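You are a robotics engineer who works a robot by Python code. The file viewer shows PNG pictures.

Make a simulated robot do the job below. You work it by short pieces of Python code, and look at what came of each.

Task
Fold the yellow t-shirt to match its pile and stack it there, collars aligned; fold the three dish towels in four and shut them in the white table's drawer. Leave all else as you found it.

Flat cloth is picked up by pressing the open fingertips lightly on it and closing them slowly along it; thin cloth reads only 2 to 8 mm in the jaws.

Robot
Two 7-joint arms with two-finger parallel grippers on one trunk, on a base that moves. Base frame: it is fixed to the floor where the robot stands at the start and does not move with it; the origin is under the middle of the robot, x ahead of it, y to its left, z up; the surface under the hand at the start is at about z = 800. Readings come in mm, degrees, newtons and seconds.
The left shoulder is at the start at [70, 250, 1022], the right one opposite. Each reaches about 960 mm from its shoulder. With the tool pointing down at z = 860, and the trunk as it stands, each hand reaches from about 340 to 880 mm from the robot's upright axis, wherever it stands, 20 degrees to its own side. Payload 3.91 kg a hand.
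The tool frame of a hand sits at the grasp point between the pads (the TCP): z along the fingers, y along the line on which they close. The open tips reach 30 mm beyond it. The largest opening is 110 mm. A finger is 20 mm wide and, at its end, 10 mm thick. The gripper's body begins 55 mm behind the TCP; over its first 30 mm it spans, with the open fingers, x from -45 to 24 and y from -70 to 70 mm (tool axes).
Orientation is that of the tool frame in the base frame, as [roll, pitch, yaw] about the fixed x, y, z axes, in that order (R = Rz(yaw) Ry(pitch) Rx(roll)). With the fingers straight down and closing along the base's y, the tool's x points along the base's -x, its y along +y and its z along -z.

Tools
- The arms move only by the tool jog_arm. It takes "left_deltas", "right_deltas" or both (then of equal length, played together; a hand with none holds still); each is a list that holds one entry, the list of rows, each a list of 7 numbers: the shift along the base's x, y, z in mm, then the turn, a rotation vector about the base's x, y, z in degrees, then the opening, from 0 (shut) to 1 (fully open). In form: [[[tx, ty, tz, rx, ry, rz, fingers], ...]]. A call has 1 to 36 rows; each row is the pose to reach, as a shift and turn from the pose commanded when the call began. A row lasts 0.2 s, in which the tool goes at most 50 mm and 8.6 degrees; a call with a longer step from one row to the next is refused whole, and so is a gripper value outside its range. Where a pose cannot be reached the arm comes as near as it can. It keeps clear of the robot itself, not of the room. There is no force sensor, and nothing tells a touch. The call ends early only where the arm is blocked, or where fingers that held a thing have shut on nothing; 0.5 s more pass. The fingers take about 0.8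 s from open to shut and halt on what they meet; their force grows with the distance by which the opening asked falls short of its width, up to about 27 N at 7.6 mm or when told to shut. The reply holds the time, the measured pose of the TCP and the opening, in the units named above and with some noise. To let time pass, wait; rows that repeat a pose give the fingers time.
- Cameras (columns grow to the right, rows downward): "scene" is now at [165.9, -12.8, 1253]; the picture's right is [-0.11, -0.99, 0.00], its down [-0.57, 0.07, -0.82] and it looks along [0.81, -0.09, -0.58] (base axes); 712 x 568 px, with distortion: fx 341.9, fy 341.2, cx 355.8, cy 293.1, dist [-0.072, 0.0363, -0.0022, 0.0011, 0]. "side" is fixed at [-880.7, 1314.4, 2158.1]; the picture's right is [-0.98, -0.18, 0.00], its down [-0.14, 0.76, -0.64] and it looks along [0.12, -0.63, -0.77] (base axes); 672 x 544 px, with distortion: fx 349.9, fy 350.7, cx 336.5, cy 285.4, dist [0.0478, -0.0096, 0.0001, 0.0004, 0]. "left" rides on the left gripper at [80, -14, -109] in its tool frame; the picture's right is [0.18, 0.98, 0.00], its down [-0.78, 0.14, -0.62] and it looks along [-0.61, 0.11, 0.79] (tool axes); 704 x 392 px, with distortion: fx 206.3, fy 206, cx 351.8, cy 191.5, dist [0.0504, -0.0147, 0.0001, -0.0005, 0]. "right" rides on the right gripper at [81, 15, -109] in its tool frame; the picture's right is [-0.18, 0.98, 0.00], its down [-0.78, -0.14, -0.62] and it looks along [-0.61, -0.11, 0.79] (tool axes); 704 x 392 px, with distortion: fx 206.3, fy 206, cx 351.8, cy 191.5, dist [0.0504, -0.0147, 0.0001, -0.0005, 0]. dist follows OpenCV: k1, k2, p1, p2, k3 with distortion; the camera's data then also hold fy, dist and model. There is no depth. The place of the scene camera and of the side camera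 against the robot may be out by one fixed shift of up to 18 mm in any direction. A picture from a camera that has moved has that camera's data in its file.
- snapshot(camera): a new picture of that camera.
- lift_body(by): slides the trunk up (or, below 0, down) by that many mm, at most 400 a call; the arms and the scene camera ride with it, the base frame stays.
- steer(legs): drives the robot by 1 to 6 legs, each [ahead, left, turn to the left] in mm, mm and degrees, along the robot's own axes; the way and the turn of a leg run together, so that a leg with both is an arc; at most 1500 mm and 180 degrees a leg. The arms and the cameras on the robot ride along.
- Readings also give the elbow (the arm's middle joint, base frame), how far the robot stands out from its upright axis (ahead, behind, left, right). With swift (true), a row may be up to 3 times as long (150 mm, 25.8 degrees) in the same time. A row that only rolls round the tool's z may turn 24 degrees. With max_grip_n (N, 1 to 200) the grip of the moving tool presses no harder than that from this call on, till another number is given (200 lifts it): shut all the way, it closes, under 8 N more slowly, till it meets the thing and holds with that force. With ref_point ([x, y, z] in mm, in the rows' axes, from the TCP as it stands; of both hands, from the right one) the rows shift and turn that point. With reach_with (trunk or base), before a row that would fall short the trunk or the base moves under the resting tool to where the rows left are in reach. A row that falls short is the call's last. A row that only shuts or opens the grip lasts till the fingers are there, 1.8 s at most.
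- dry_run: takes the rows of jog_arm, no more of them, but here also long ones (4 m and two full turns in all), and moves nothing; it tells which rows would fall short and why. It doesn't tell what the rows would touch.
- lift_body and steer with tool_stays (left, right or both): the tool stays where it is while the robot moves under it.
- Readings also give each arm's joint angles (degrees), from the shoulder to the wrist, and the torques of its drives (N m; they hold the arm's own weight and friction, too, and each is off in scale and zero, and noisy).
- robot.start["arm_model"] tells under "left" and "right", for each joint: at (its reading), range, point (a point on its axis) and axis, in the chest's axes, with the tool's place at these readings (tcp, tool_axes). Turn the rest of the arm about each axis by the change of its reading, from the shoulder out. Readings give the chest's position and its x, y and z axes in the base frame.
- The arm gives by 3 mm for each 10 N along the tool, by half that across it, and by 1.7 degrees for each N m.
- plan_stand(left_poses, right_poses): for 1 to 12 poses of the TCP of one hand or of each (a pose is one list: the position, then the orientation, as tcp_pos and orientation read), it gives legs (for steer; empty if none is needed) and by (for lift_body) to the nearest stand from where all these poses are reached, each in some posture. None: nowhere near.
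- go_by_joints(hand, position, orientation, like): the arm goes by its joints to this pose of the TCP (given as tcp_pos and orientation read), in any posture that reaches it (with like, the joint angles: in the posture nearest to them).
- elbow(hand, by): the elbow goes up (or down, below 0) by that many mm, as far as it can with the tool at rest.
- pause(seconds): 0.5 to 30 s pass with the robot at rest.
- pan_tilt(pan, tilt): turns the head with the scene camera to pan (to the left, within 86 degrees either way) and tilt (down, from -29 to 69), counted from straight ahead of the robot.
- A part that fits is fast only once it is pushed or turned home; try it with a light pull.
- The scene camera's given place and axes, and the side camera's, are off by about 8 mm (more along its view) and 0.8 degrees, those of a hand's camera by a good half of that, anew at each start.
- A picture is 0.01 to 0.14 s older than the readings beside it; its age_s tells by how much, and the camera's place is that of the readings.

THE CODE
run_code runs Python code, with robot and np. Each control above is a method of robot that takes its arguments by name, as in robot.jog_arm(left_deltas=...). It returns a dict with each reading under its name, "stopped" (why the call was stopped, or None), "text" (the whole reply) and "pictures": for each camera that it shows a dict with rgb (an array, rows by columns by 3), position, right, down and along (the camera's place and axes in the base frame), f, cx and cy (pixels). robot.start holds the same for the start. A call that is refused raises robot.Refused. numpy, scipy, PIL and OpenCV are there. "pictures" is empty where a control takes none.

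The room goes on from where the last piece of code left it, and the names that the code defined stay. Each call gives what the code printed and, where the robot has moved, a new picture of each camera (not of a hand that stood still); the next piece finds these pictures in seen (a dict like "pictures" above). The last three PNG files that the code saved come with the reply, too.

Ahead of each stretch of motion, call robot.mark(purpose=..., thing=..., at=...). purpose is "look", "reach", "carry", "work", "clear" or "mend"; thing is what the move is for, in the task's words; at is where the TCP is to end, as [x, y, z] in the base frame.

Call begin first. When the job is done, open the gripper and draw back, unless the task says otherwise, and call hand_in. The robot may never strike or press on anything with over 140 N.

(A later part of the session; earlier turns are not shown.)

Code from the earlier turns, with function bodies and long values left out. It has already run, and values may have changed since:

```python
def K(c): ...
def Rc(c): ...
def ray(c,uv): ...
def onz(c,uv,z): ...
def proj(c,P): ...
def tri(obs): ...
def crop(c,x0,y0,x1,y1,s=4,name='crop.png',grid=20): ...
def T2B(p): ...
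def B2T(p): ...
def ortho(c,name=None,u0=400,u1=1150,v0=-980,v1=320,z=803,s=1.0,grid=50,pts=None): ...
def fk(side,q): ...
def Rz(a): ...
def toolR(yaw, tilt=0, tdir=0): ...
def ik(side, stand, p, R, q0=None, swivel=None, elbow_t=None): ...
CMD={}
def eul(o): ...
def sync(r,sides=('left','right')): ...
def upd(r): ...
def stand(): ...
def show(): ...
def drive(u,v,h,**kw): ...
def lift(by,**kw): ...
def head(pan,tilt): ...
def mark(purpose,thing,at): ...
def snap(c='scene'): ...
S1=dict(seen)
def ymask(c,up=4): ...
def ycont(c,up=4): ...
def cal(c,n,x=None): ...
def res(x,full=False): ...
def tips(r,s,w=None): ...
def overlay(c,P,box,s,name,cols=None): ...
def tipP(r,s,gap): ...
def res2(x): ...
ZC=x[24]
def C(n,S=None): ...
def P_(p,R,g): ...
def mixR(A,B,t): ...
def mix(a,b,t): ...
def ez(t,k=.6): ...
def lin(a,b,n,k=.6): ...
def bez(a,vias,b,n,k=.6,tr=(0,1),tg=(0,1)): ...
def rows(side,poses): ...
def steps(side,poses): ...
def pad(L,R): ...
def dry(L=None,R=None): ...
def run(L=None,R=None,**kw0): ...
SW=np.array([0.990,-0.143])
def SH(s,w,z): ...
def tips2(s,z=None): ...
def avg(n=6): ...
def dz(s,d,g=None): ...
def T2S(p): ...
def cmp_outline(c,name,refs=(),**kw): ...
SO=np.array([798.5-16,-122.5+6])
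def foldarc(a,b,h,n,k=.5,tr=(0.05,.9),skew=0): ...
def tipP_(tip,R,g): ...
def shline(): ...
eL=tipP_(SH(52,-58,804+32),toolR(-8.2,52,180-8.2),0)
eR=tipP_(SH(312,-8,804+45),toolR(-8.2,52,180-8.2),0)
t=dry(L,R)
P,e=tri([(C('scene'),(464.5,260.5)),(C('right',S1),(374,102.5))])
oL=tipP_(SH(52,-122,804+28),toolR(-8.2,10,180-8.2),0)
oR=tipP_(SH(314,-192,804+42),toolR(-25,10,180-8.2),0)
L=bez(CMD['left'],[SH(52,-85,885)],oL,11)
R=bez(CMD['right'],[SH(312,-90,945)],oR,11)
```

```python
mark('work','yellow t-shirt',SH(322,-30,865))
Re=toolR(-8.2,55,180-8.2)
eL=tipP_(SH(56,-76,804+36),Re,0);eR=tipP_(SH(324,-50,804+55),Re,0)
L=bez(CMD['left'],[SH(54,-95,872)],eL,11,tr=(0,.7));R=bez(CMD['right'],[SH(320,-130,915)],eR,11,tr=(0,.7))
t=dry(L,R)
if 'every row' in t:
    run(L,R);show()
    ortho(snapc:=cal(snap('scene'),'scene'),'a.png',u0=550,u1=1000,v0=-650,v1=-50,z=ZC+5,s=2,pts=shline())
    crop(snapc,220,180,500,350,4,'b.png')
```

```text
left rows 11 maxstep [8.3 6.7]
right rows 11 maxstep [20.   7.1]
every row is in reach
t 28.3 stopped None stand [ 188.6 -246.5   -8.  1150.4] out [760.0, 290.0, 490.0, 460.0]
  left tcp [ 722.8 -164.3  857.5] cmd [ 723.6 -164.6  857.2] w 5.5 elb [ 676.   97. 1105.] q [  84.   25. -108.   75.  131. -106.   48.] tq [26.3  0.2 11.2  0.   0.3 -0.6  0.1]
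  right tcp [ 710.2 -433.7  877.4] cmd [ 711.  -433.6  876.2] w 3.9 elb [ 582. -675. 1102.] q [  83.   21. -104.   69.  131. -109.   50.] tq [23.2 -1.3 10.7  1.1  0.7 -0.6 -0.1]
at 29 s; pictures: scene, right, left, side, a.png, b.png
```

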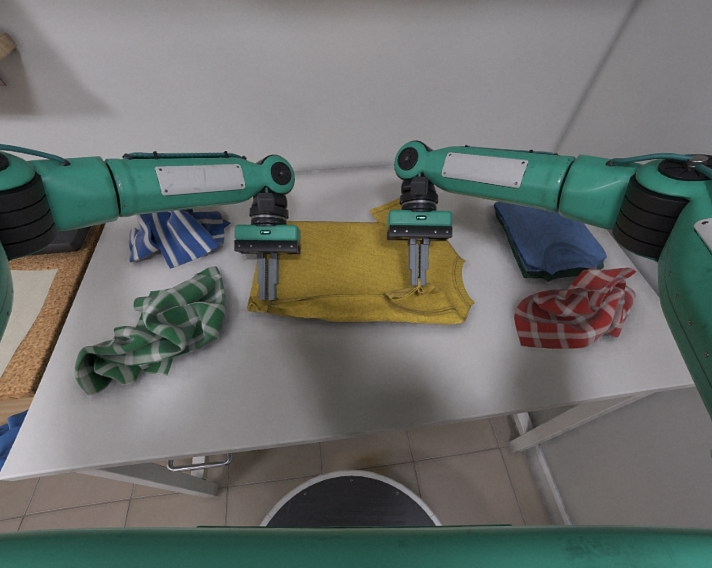

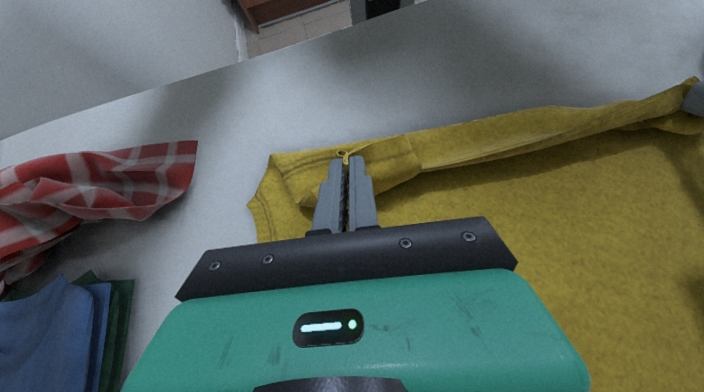

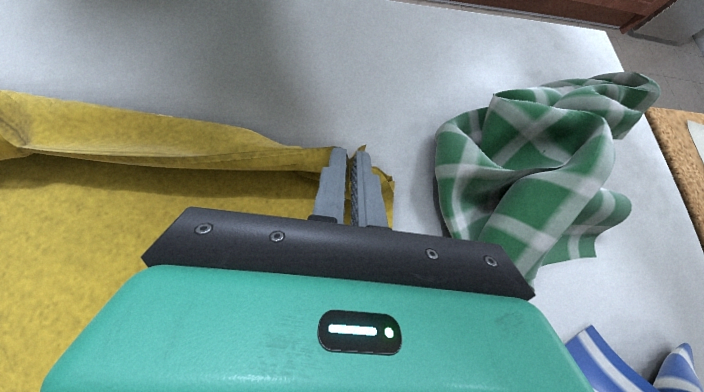

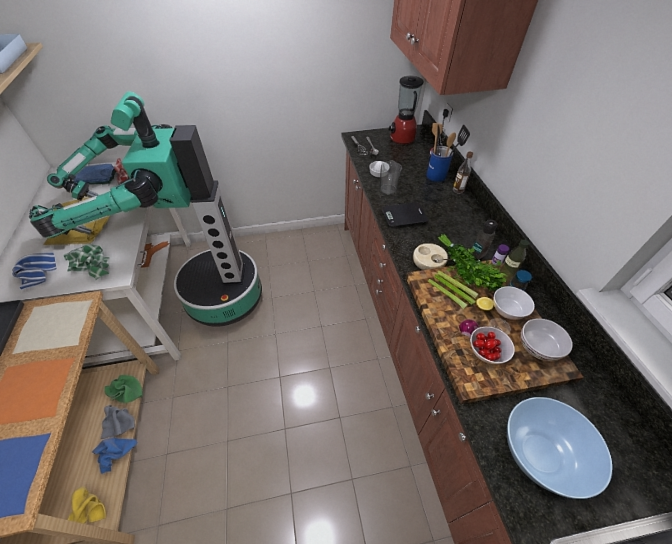

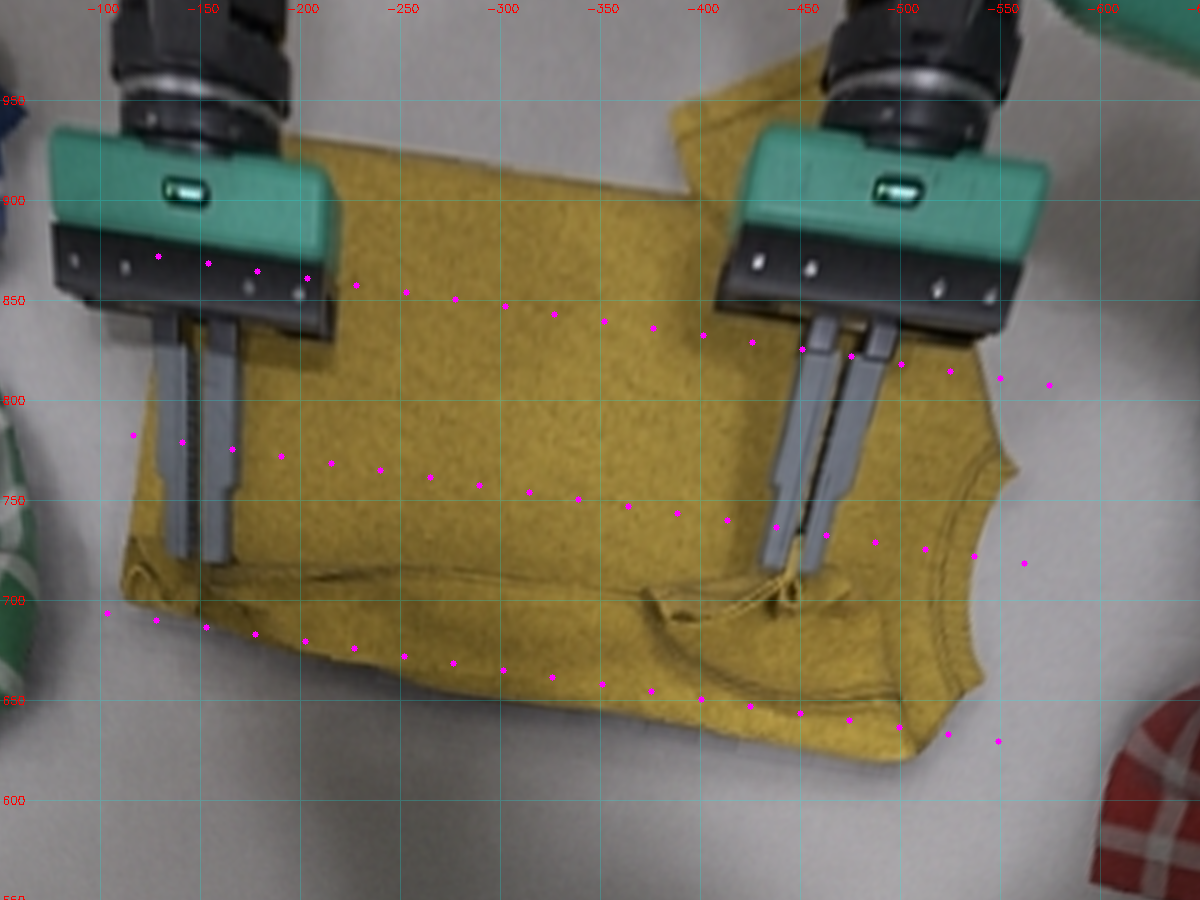

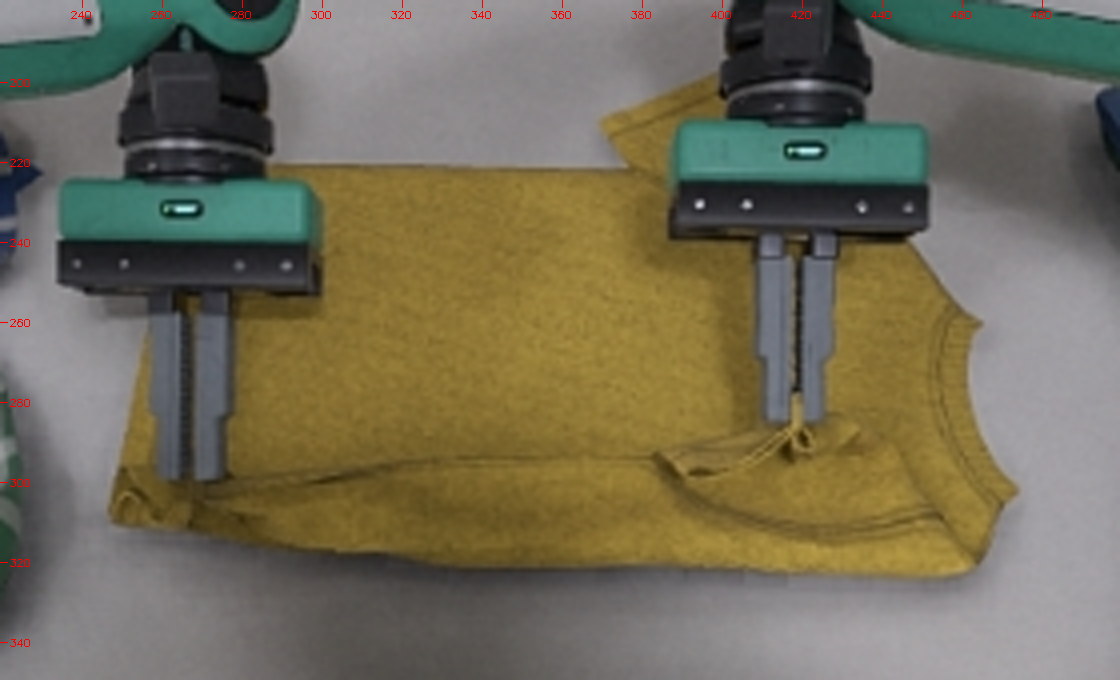

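```python
SO=SO+SW*(-5)
eL=tipP_(SH(52,-57,804+27),Re,0);eR=tipP_(SH(322,-14,804+38),Re,0)
L=lin(CMD['left'],eL,5);R=lin(CMD['right'],eR,5)
fL=tipP_(SH(42,-50,804+29),Re,.3);fR=tipP_(SH(322,-6,804+40),Re,.3)
L+=lin(eL,fL,4,0);R+=lin(eR,fR,4,0)
run(L,R);show()
ortho(snapc:=cal(snap('scene'),'scene'),'a.png',u0=550,u1=1000,v0=-650,v1=-50,z=ZC+5,s=2,pts=shline())
crop(snapc,220,180,500,350,4,'b.png')
```

```text
t 30.7 stopped None stand [ 188.6 -246.5   -8.  1150.4] out [800.0, 290.0, 480.0, 420.0]
  left tcp [ 745.9 -154.2  850.4] cmd [ 746.4 -153.7  850.2] w 32.8 elb [ 676.   90. 1099.] q [  83.   24. -108.   70.  130. -108.   45.] tq [26.6  0.5 11.1 -0.2  0.3 -0.8  0. ]
  right tcp [ 749. -437.  862.] cmd [ 749.9 -437.2  861.2] w 32.8 elb [ 594. -639. 1088.] q [  82.   15. -104.   56.  129. -114.   44.] tq [24.7 -1.5  9.6  0.3  0.7 -0.8 -0.2]
at 31 s; pictures: scene, right, left, side, a.png, b.png
```

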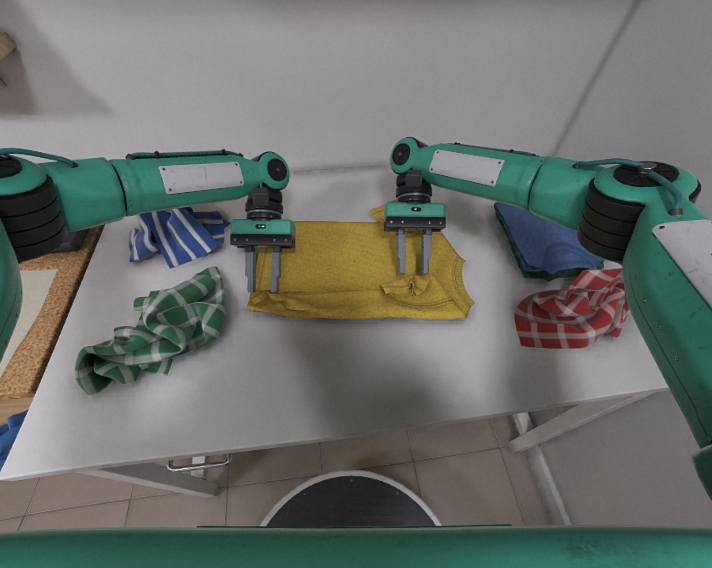

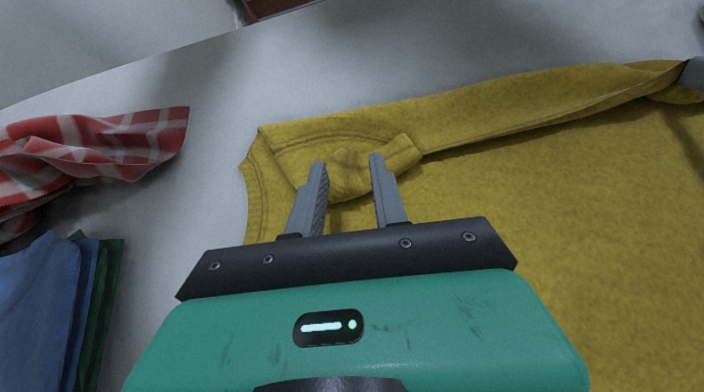

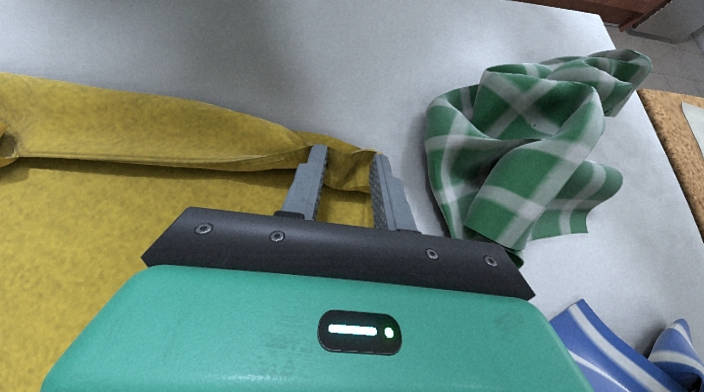

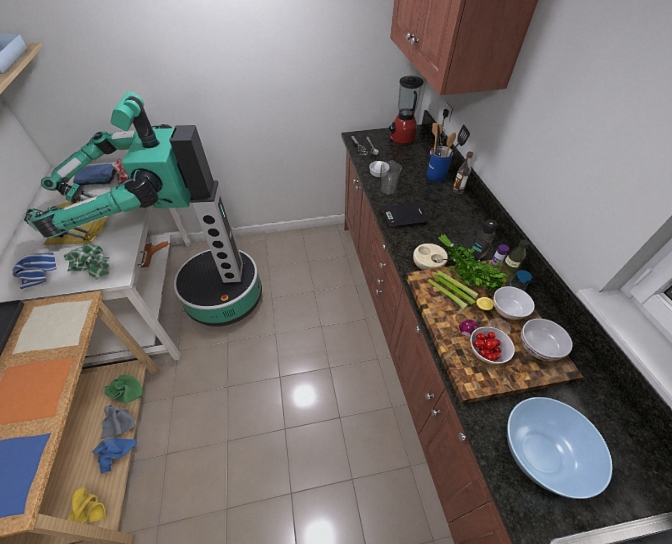

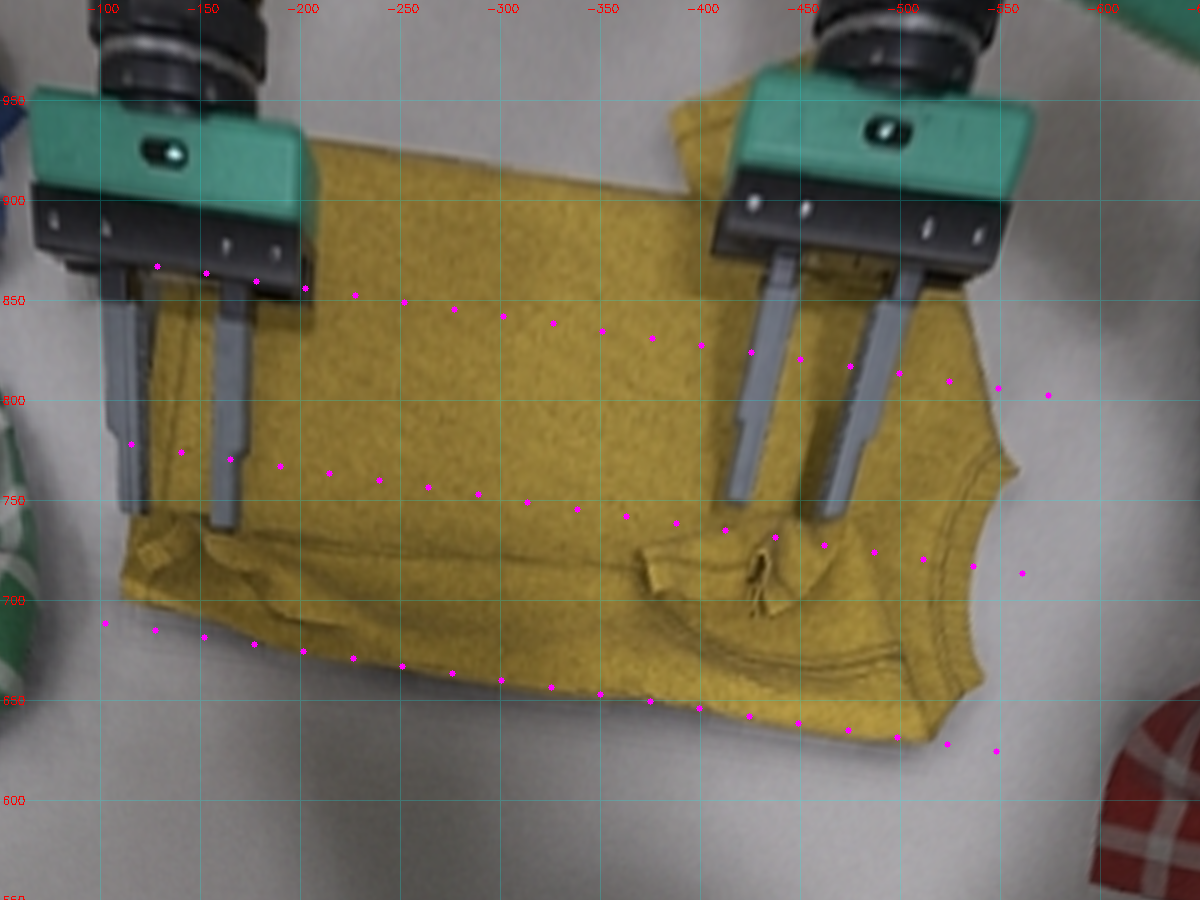

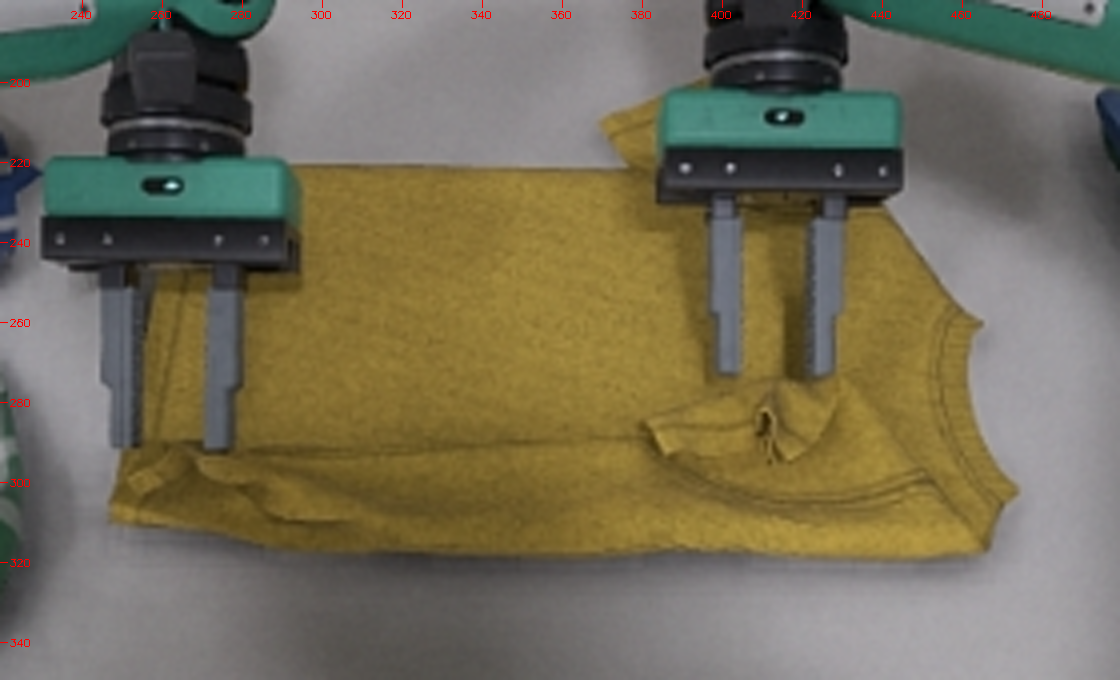

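```python
S3=dict(seen)
crop(S3['right'],230,90,480,240,5,'a.png');crop(S3['left'],180,90,430,240,5,'b.png');crop(S3['scene'],370,265,480,330,10,'c.png',grid=10)
for nm,a,b in [('cuff low corner',(380.5,285),(421,155)),('cuff low2',(386,293),(403,133)),('tip',(417,294.5),(333,152))]:
    P,e=tri([(C('scene'),a),(C('right'),b)]);print(nm,T2S(B2T(P)),P[2].round(1),np.round(e,1))
```

```text
cuff low corner [[258.3 -20.8]] 819.9 [0.2 0.5]
cuff low2 [[269.2 -43.3]] 824.2 [0.7 1.5]
tip [[334.2 -39.6]] 816.0 [2.8 5.3]
at 31 s; pictures: a.png, b.png, c.png
```

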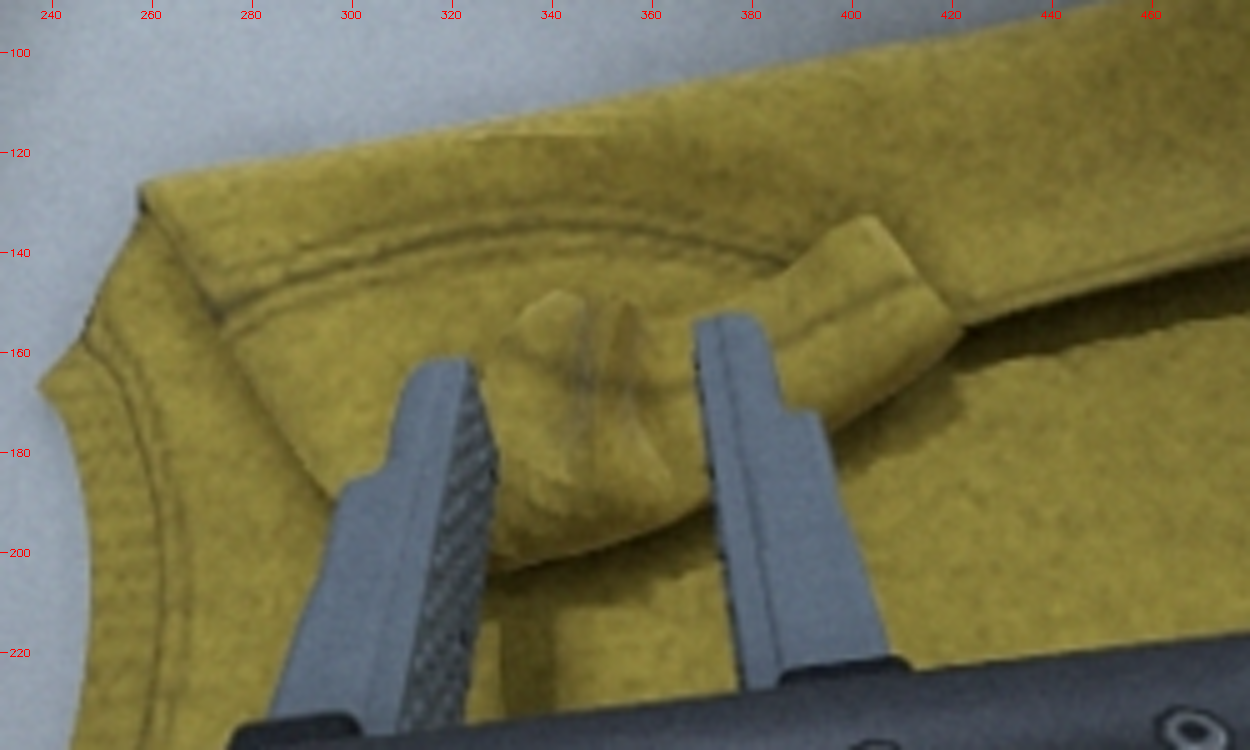

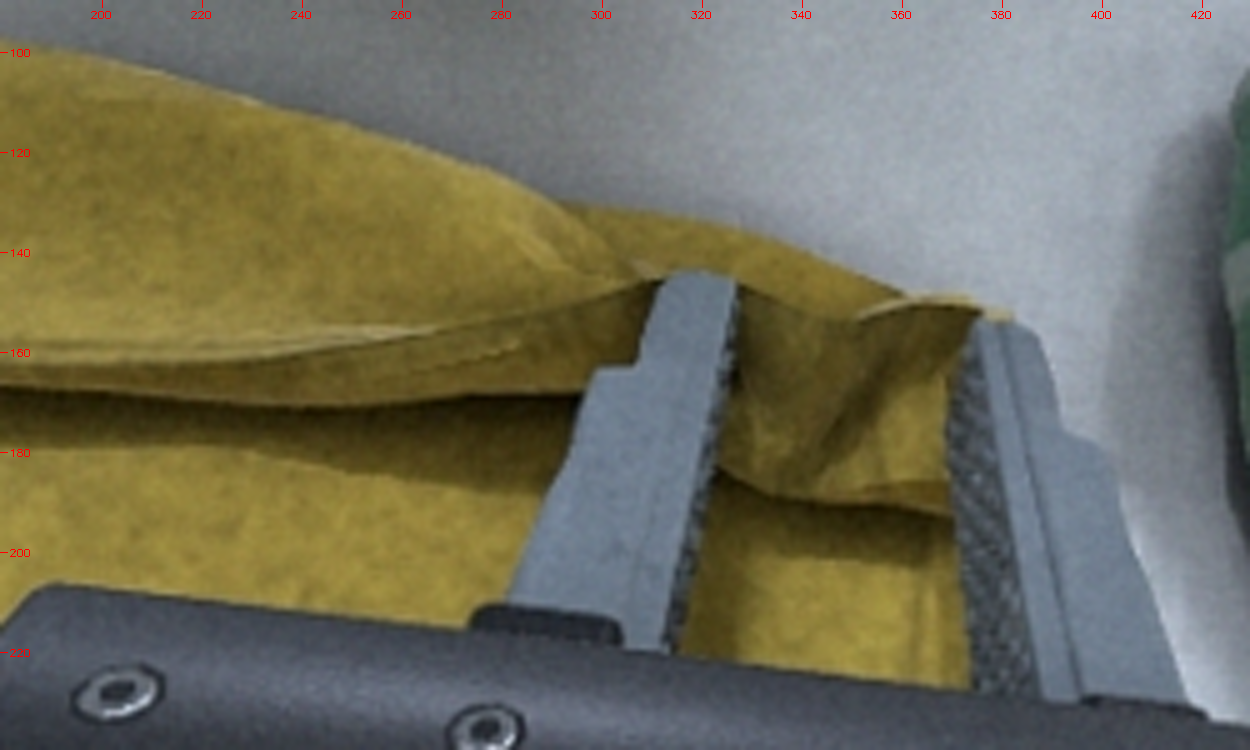

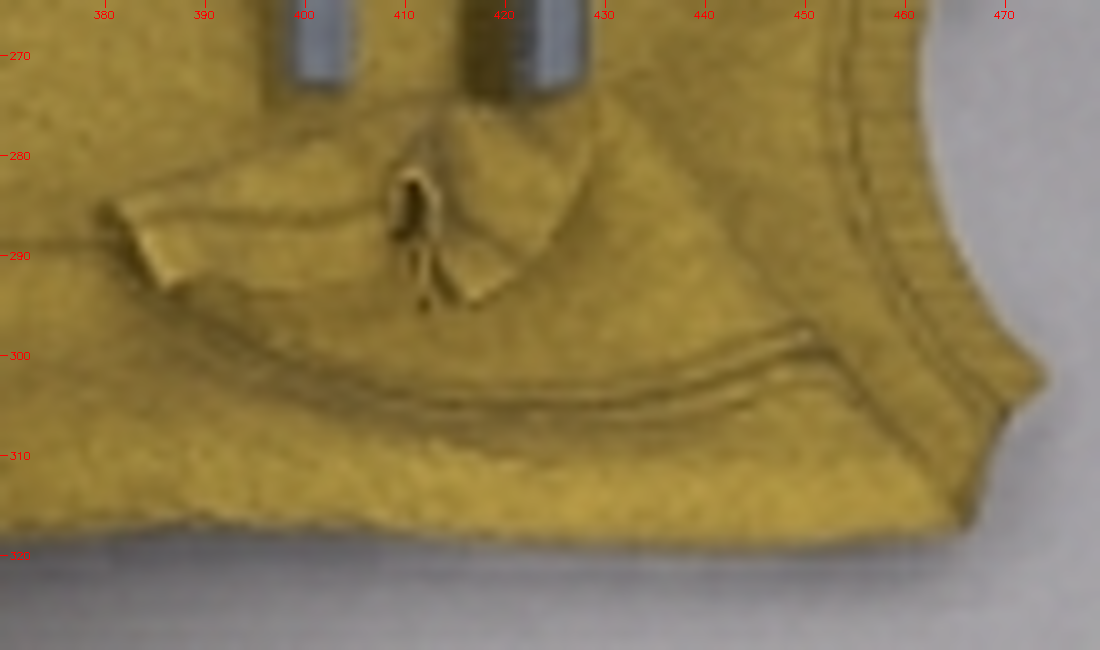

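```python
crop(S3['scene'],235,270,345,330,10,'a.png',grid=10)
def t3(nm,*o):
    P,e=tri([(C(n),uv) for n,uv in o]);print(nm,'sw',T2S(B2T(P))[0],'T',B2T(P),np.round(e,1));return B2T(P)
t3('pleat top',('scene',(411,281.5)),('right',(350,150)))
t3('pleat far',('scene',(413.5,274.5)),('right',(348,185)))
t3('hem corner',('scene',(254,302)),('left',(373,149)))
t3('hem corner b',('scene',(251,298.5)),('left',(382,153)))
t3('hem peak',('scene',(269,292.5)),('left',(320,146)))
```

```text
pleat top sw [317.5 -26.3] T [ 706.1 -426.1  839.2] [1.3 2.8]
pleat far sw [325.3   0.5] T [ 731.6 -437.8  826.6] [0.5 1.1]
hem corner sw [ 21.8 -67.6] T [ 707.5 -127.7  827. ] [0.3 0.5]
hem corner b sw [ 15.6 -62.7] T [ 713.3 -122.3  831.3] [0.1 0.3]
hem peak sw [ 58.1 -55.7] T [ 714.2 -165.3  843.6] [4.  9.8]
at 31 s; pictures: a.png
```

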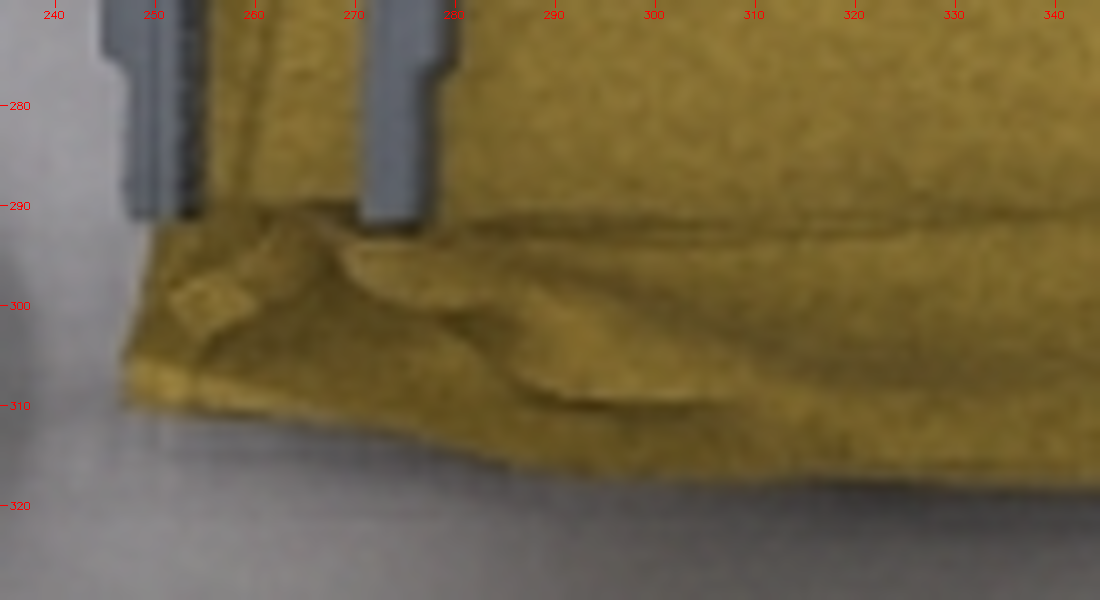

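```python
mark('work','yellow t-shirt',SH(318,-22,840))
R0=toolR(-8.2);R1=toolR(-14)
a=tipP_(SH(37,-94,823),R0,30/110)
L=bez(CMD['left'],[SH(40,-35,905),SH(37,-105,905)],a,9)
b=tipP_(SH(37,-48,821),R0,30/110);c=tipP_(SH(37,-14,812),R0,30/110);d=tipP_(SH(37,0,840),R0,30/110)
L+=lin(a,b,4,0)+lin(b,c,3,0)+lin(c,d,2,0)
a=tipP_(SH(318,-24,848),R1,18/110);b=tipP_(SH(318,-24,810),R1,18/110);c=tipP_(SH(318,-24,810),R1,54/110);d=tipP_(SH(318,-20,850),R1,54/110)
R=bez(CMD['right'],[SH(320,-5,895)],a,7)+lin(a,b,4)+lin(b,c,5,0)+[c]+lin(c,d,2,0)
t=dry(L,R)
if 'every row' in t:
    run(L,R);show()
    snapc=cal(snap('scene'),'scene')
    crop(snapc,220,180,500,350,4,'b.png')
```

```text
left rows 19 maxstep [15.9  7. ]
right rows 19 maxstep [20.1  9.1]
every row is in reach
Traceback (most recent call last):
  File "code30", line 12, in <module>
    run(L,R);show()
    ~~~^^^^^
  File "code14", line 39, in run
    r=robot.jog_arm(**kw);upd(r)
Refused: row 3 steps farther than a row can; nothing moved
at 31 s; pictures: scene, side
```

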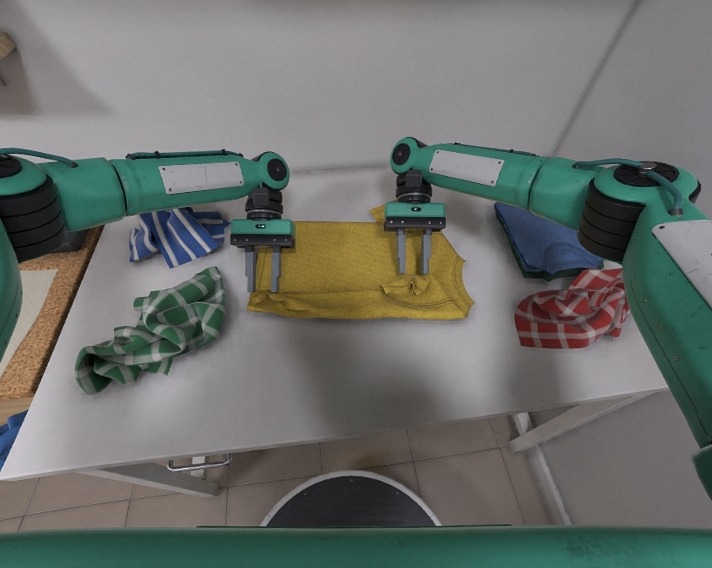

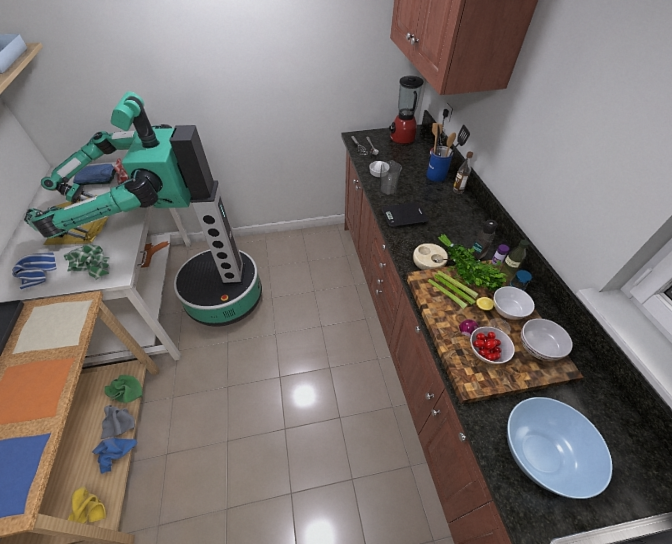

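```python
R=bez(CMD['right'],[SH(320,-5,895)],a,8)+lin(a,b,4)+lin(b,c,5,0)+[c]+lin(c,d,2,0)
run(L,R);show()
snapc=cal(snap('scene'),'scene')
crop(snapc,220,180,500,350,4,'b.png')
```

```text
t 35.3 stopped None stand [ 188.6 -246.5   -8.  1153. ] out [620.0, 290.0, 560.0, 520.0]
  left tcp [ 771.4 -152.6  870.8] cmd [ 772.3 -152.4  870. ] w 30.0 elb [ 646.  179. 1176.] q [  95.   38. -110.  104.   90.  -72.   65.] tq [22.4 -1.5 12.2 -0.5 -0.2 -0.2  0.1]
  right tcp [ 711.5 -427.6  881.2] cmd [ 712.3 -427.7  880. ] w 54.2 elb [ 542. -743. 1181.] q [  96.   32. -109.  106.   90.  -73.   80.] tq [20.4 -1.7 11.7  0.2  0.2 -0.3 -0.1]
at 35 s; pictures: scene, right, left, side, b.png
```

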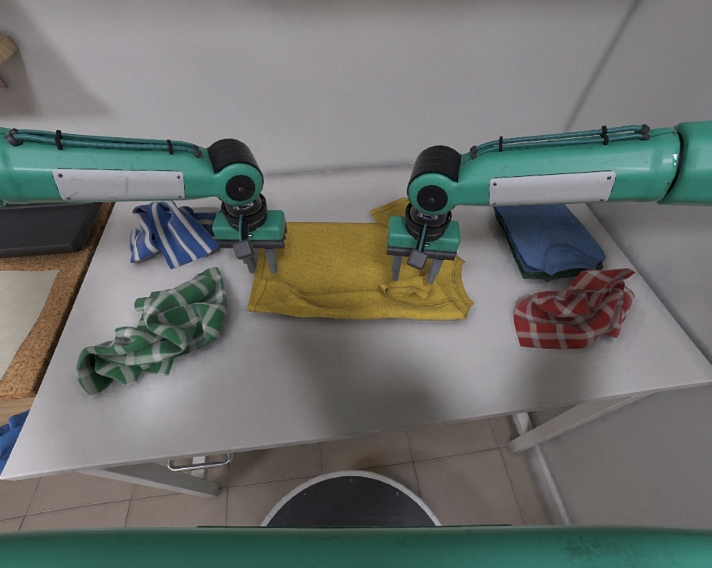

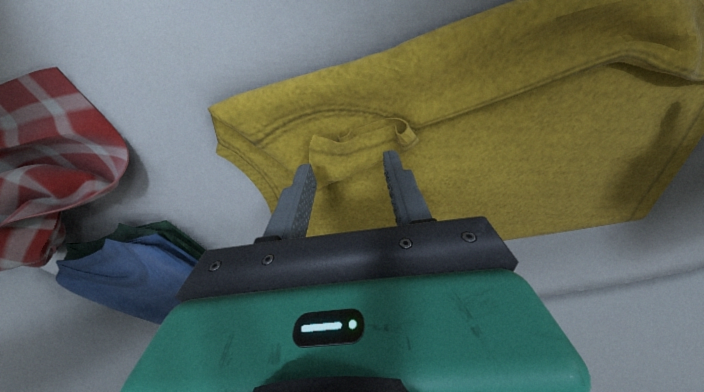

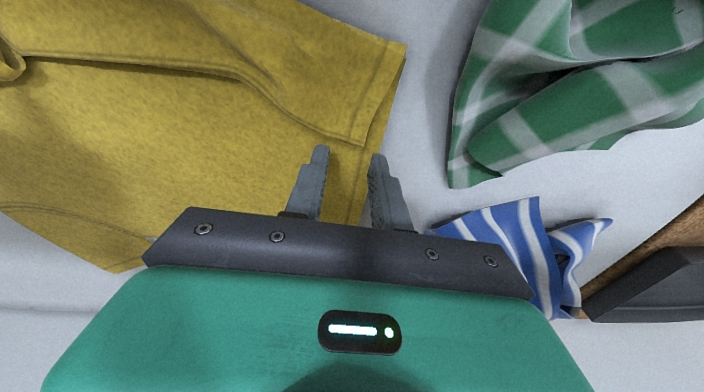

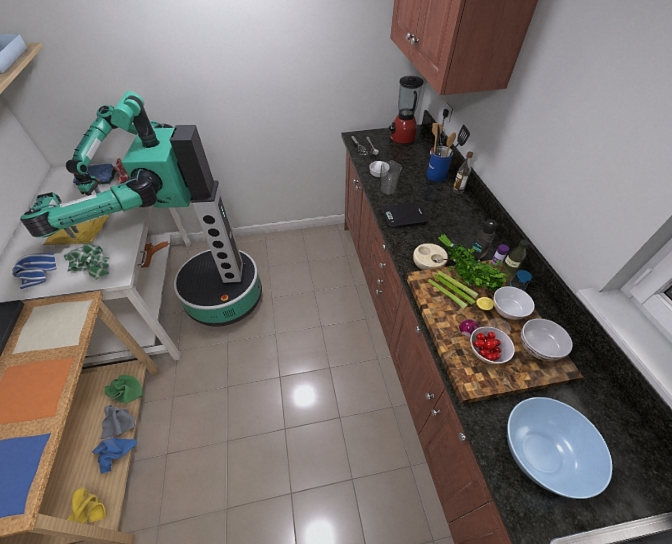

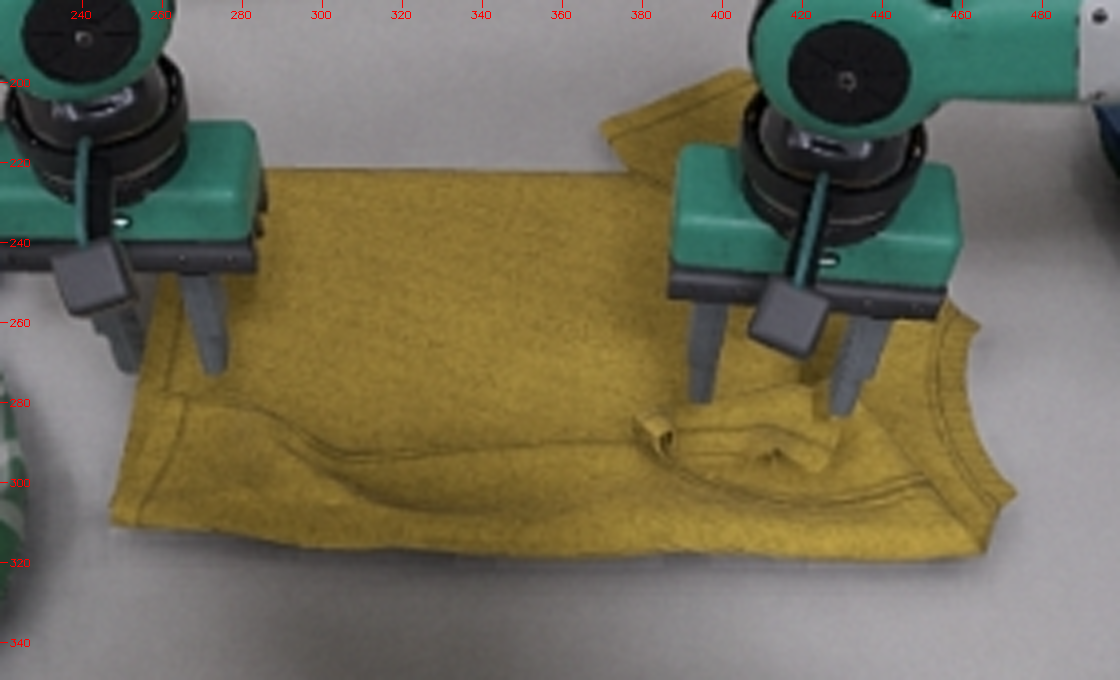

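```python
ortho(snapc,'a.png',u0=550,u1=1050,v0=-650,v1=-50,z=ZC-2,s=2,pts=shline())
print(T2S(B2T(onz(snapc,[(370,210.5),(404,196.5),(377,223),(464.5,260.5),(473.5,303),(247.5,310)],806))))
gL=P_(SH(15,138,804+30+18),toolR(-98.2),34/110)
gR=P_(SH(327,220,804+30+18),toolR(114.1),34/110)
L=bez(CMD['left'],[gL['p']+[-40,0,70]],gL,15);R=bez(CMD['right'],[gR['p']+[-60,0,80]],gR,19)
t=dry(L,R)
```

```text
[[245.1 211.7]
 [331.  264.7]
 [260.2 169.1]
 [443.8  57.7]
 [441.5 -51.4]
 [  3.8 -71. ]]
left rows 19 maxstep [13.5  6.9]
right rows 19 maxstep [18.5  7.8]
every row is in reach
at 35 s; pictures: scene, side, a.png
```

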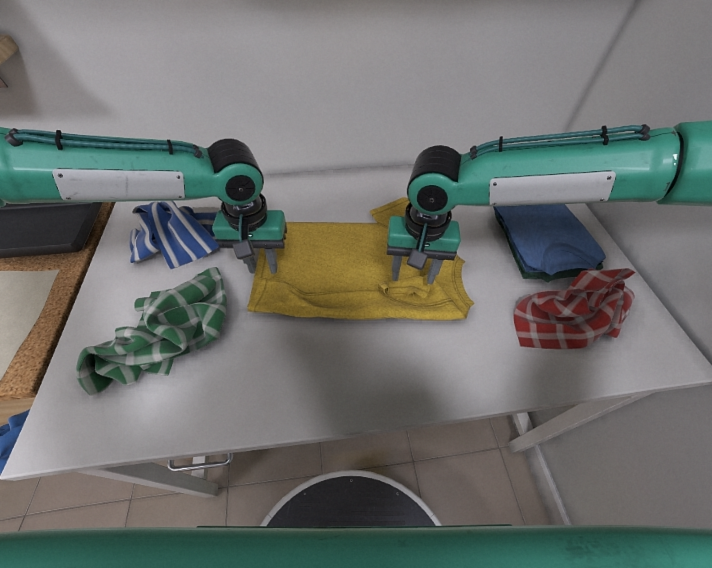

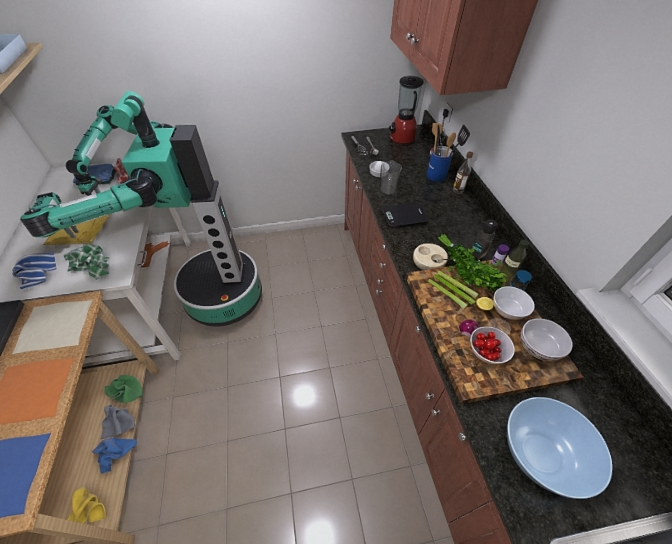

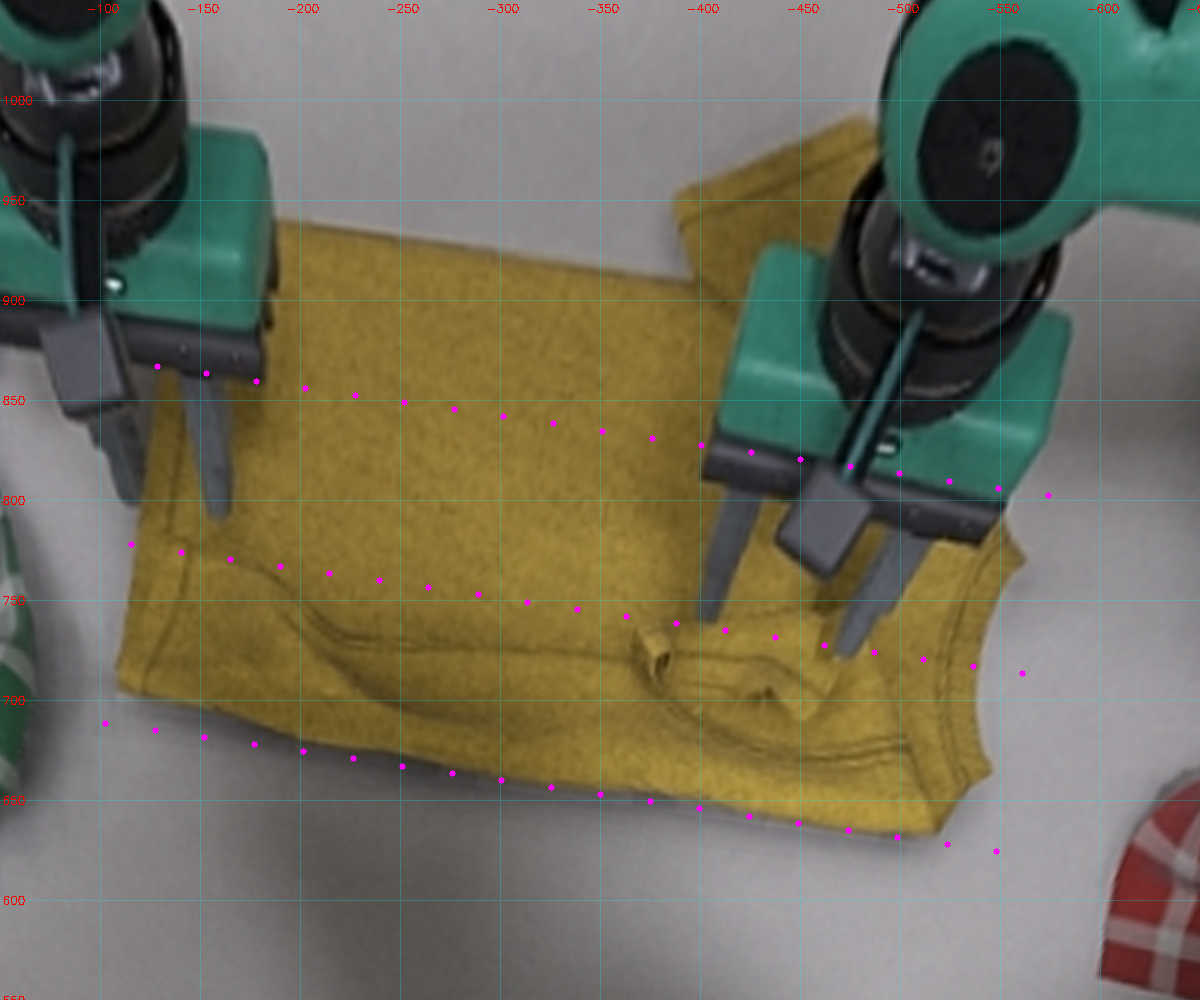

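```python
SO=SO+SW*4
gL=P_(SH(16,137,804+30+16),toolR(-98.2),34/110)
gR=P_(SH(322,221,804+30+16),toolR(114.1),34/110)
L=bez(CMD['left'],[gL['p']+[-40,0,70]],gL,15);R=bez(CMD['right'],[gR['p']+[-60,0,80]],gR,19)
mark('reach','yellow t-shirt',gR['p'])
run(L,R);show()
def handview(s,name,z=806,half=90,sc=4,S=None):
    p=CMD[s]['p'];c=cal(snap(s),s)
    ortho(c,name,u0=int(p[0]-half),u1=int(p[0]+half),v0=int(p[1]-half*1.2),v1=int(p[1]+half*1.2),z=z,s=sc,grid=20,pts=tips2(s));return c
cl=handview('left','a.png');cr=handview('right','b.png')
```

```text
t 39.5 stopped None stand [ 188.6 -246.5   -8.  1149.7] out [850.0, 290.0, 510.0, 370.0]
  left tcp [ 914.8 -152.   850.2] cmd [ 914.9 -151.8  850. ] w 32.8 elb [ 673.  116. 1141.] q [  89.   28. -106.   73.   94.  -75.  -47.] tq [27.3 -0.4 12.  -1.1 -0.2 -0.2  0.1]
  right tcp [ 954.1 -465.9  850.2] cmd [ 954.3 -466.7  850. ] w 35.5 elb [ 610. -600. 1114.] q [  85.    9. -101.   42.   95.  -79.  -89.] tq [26.5 -1.   7.5 -0.6 -0.  -0.2 -0.1]
at 40 s; pictures: scene, right, left, side, a.png, b.png
```

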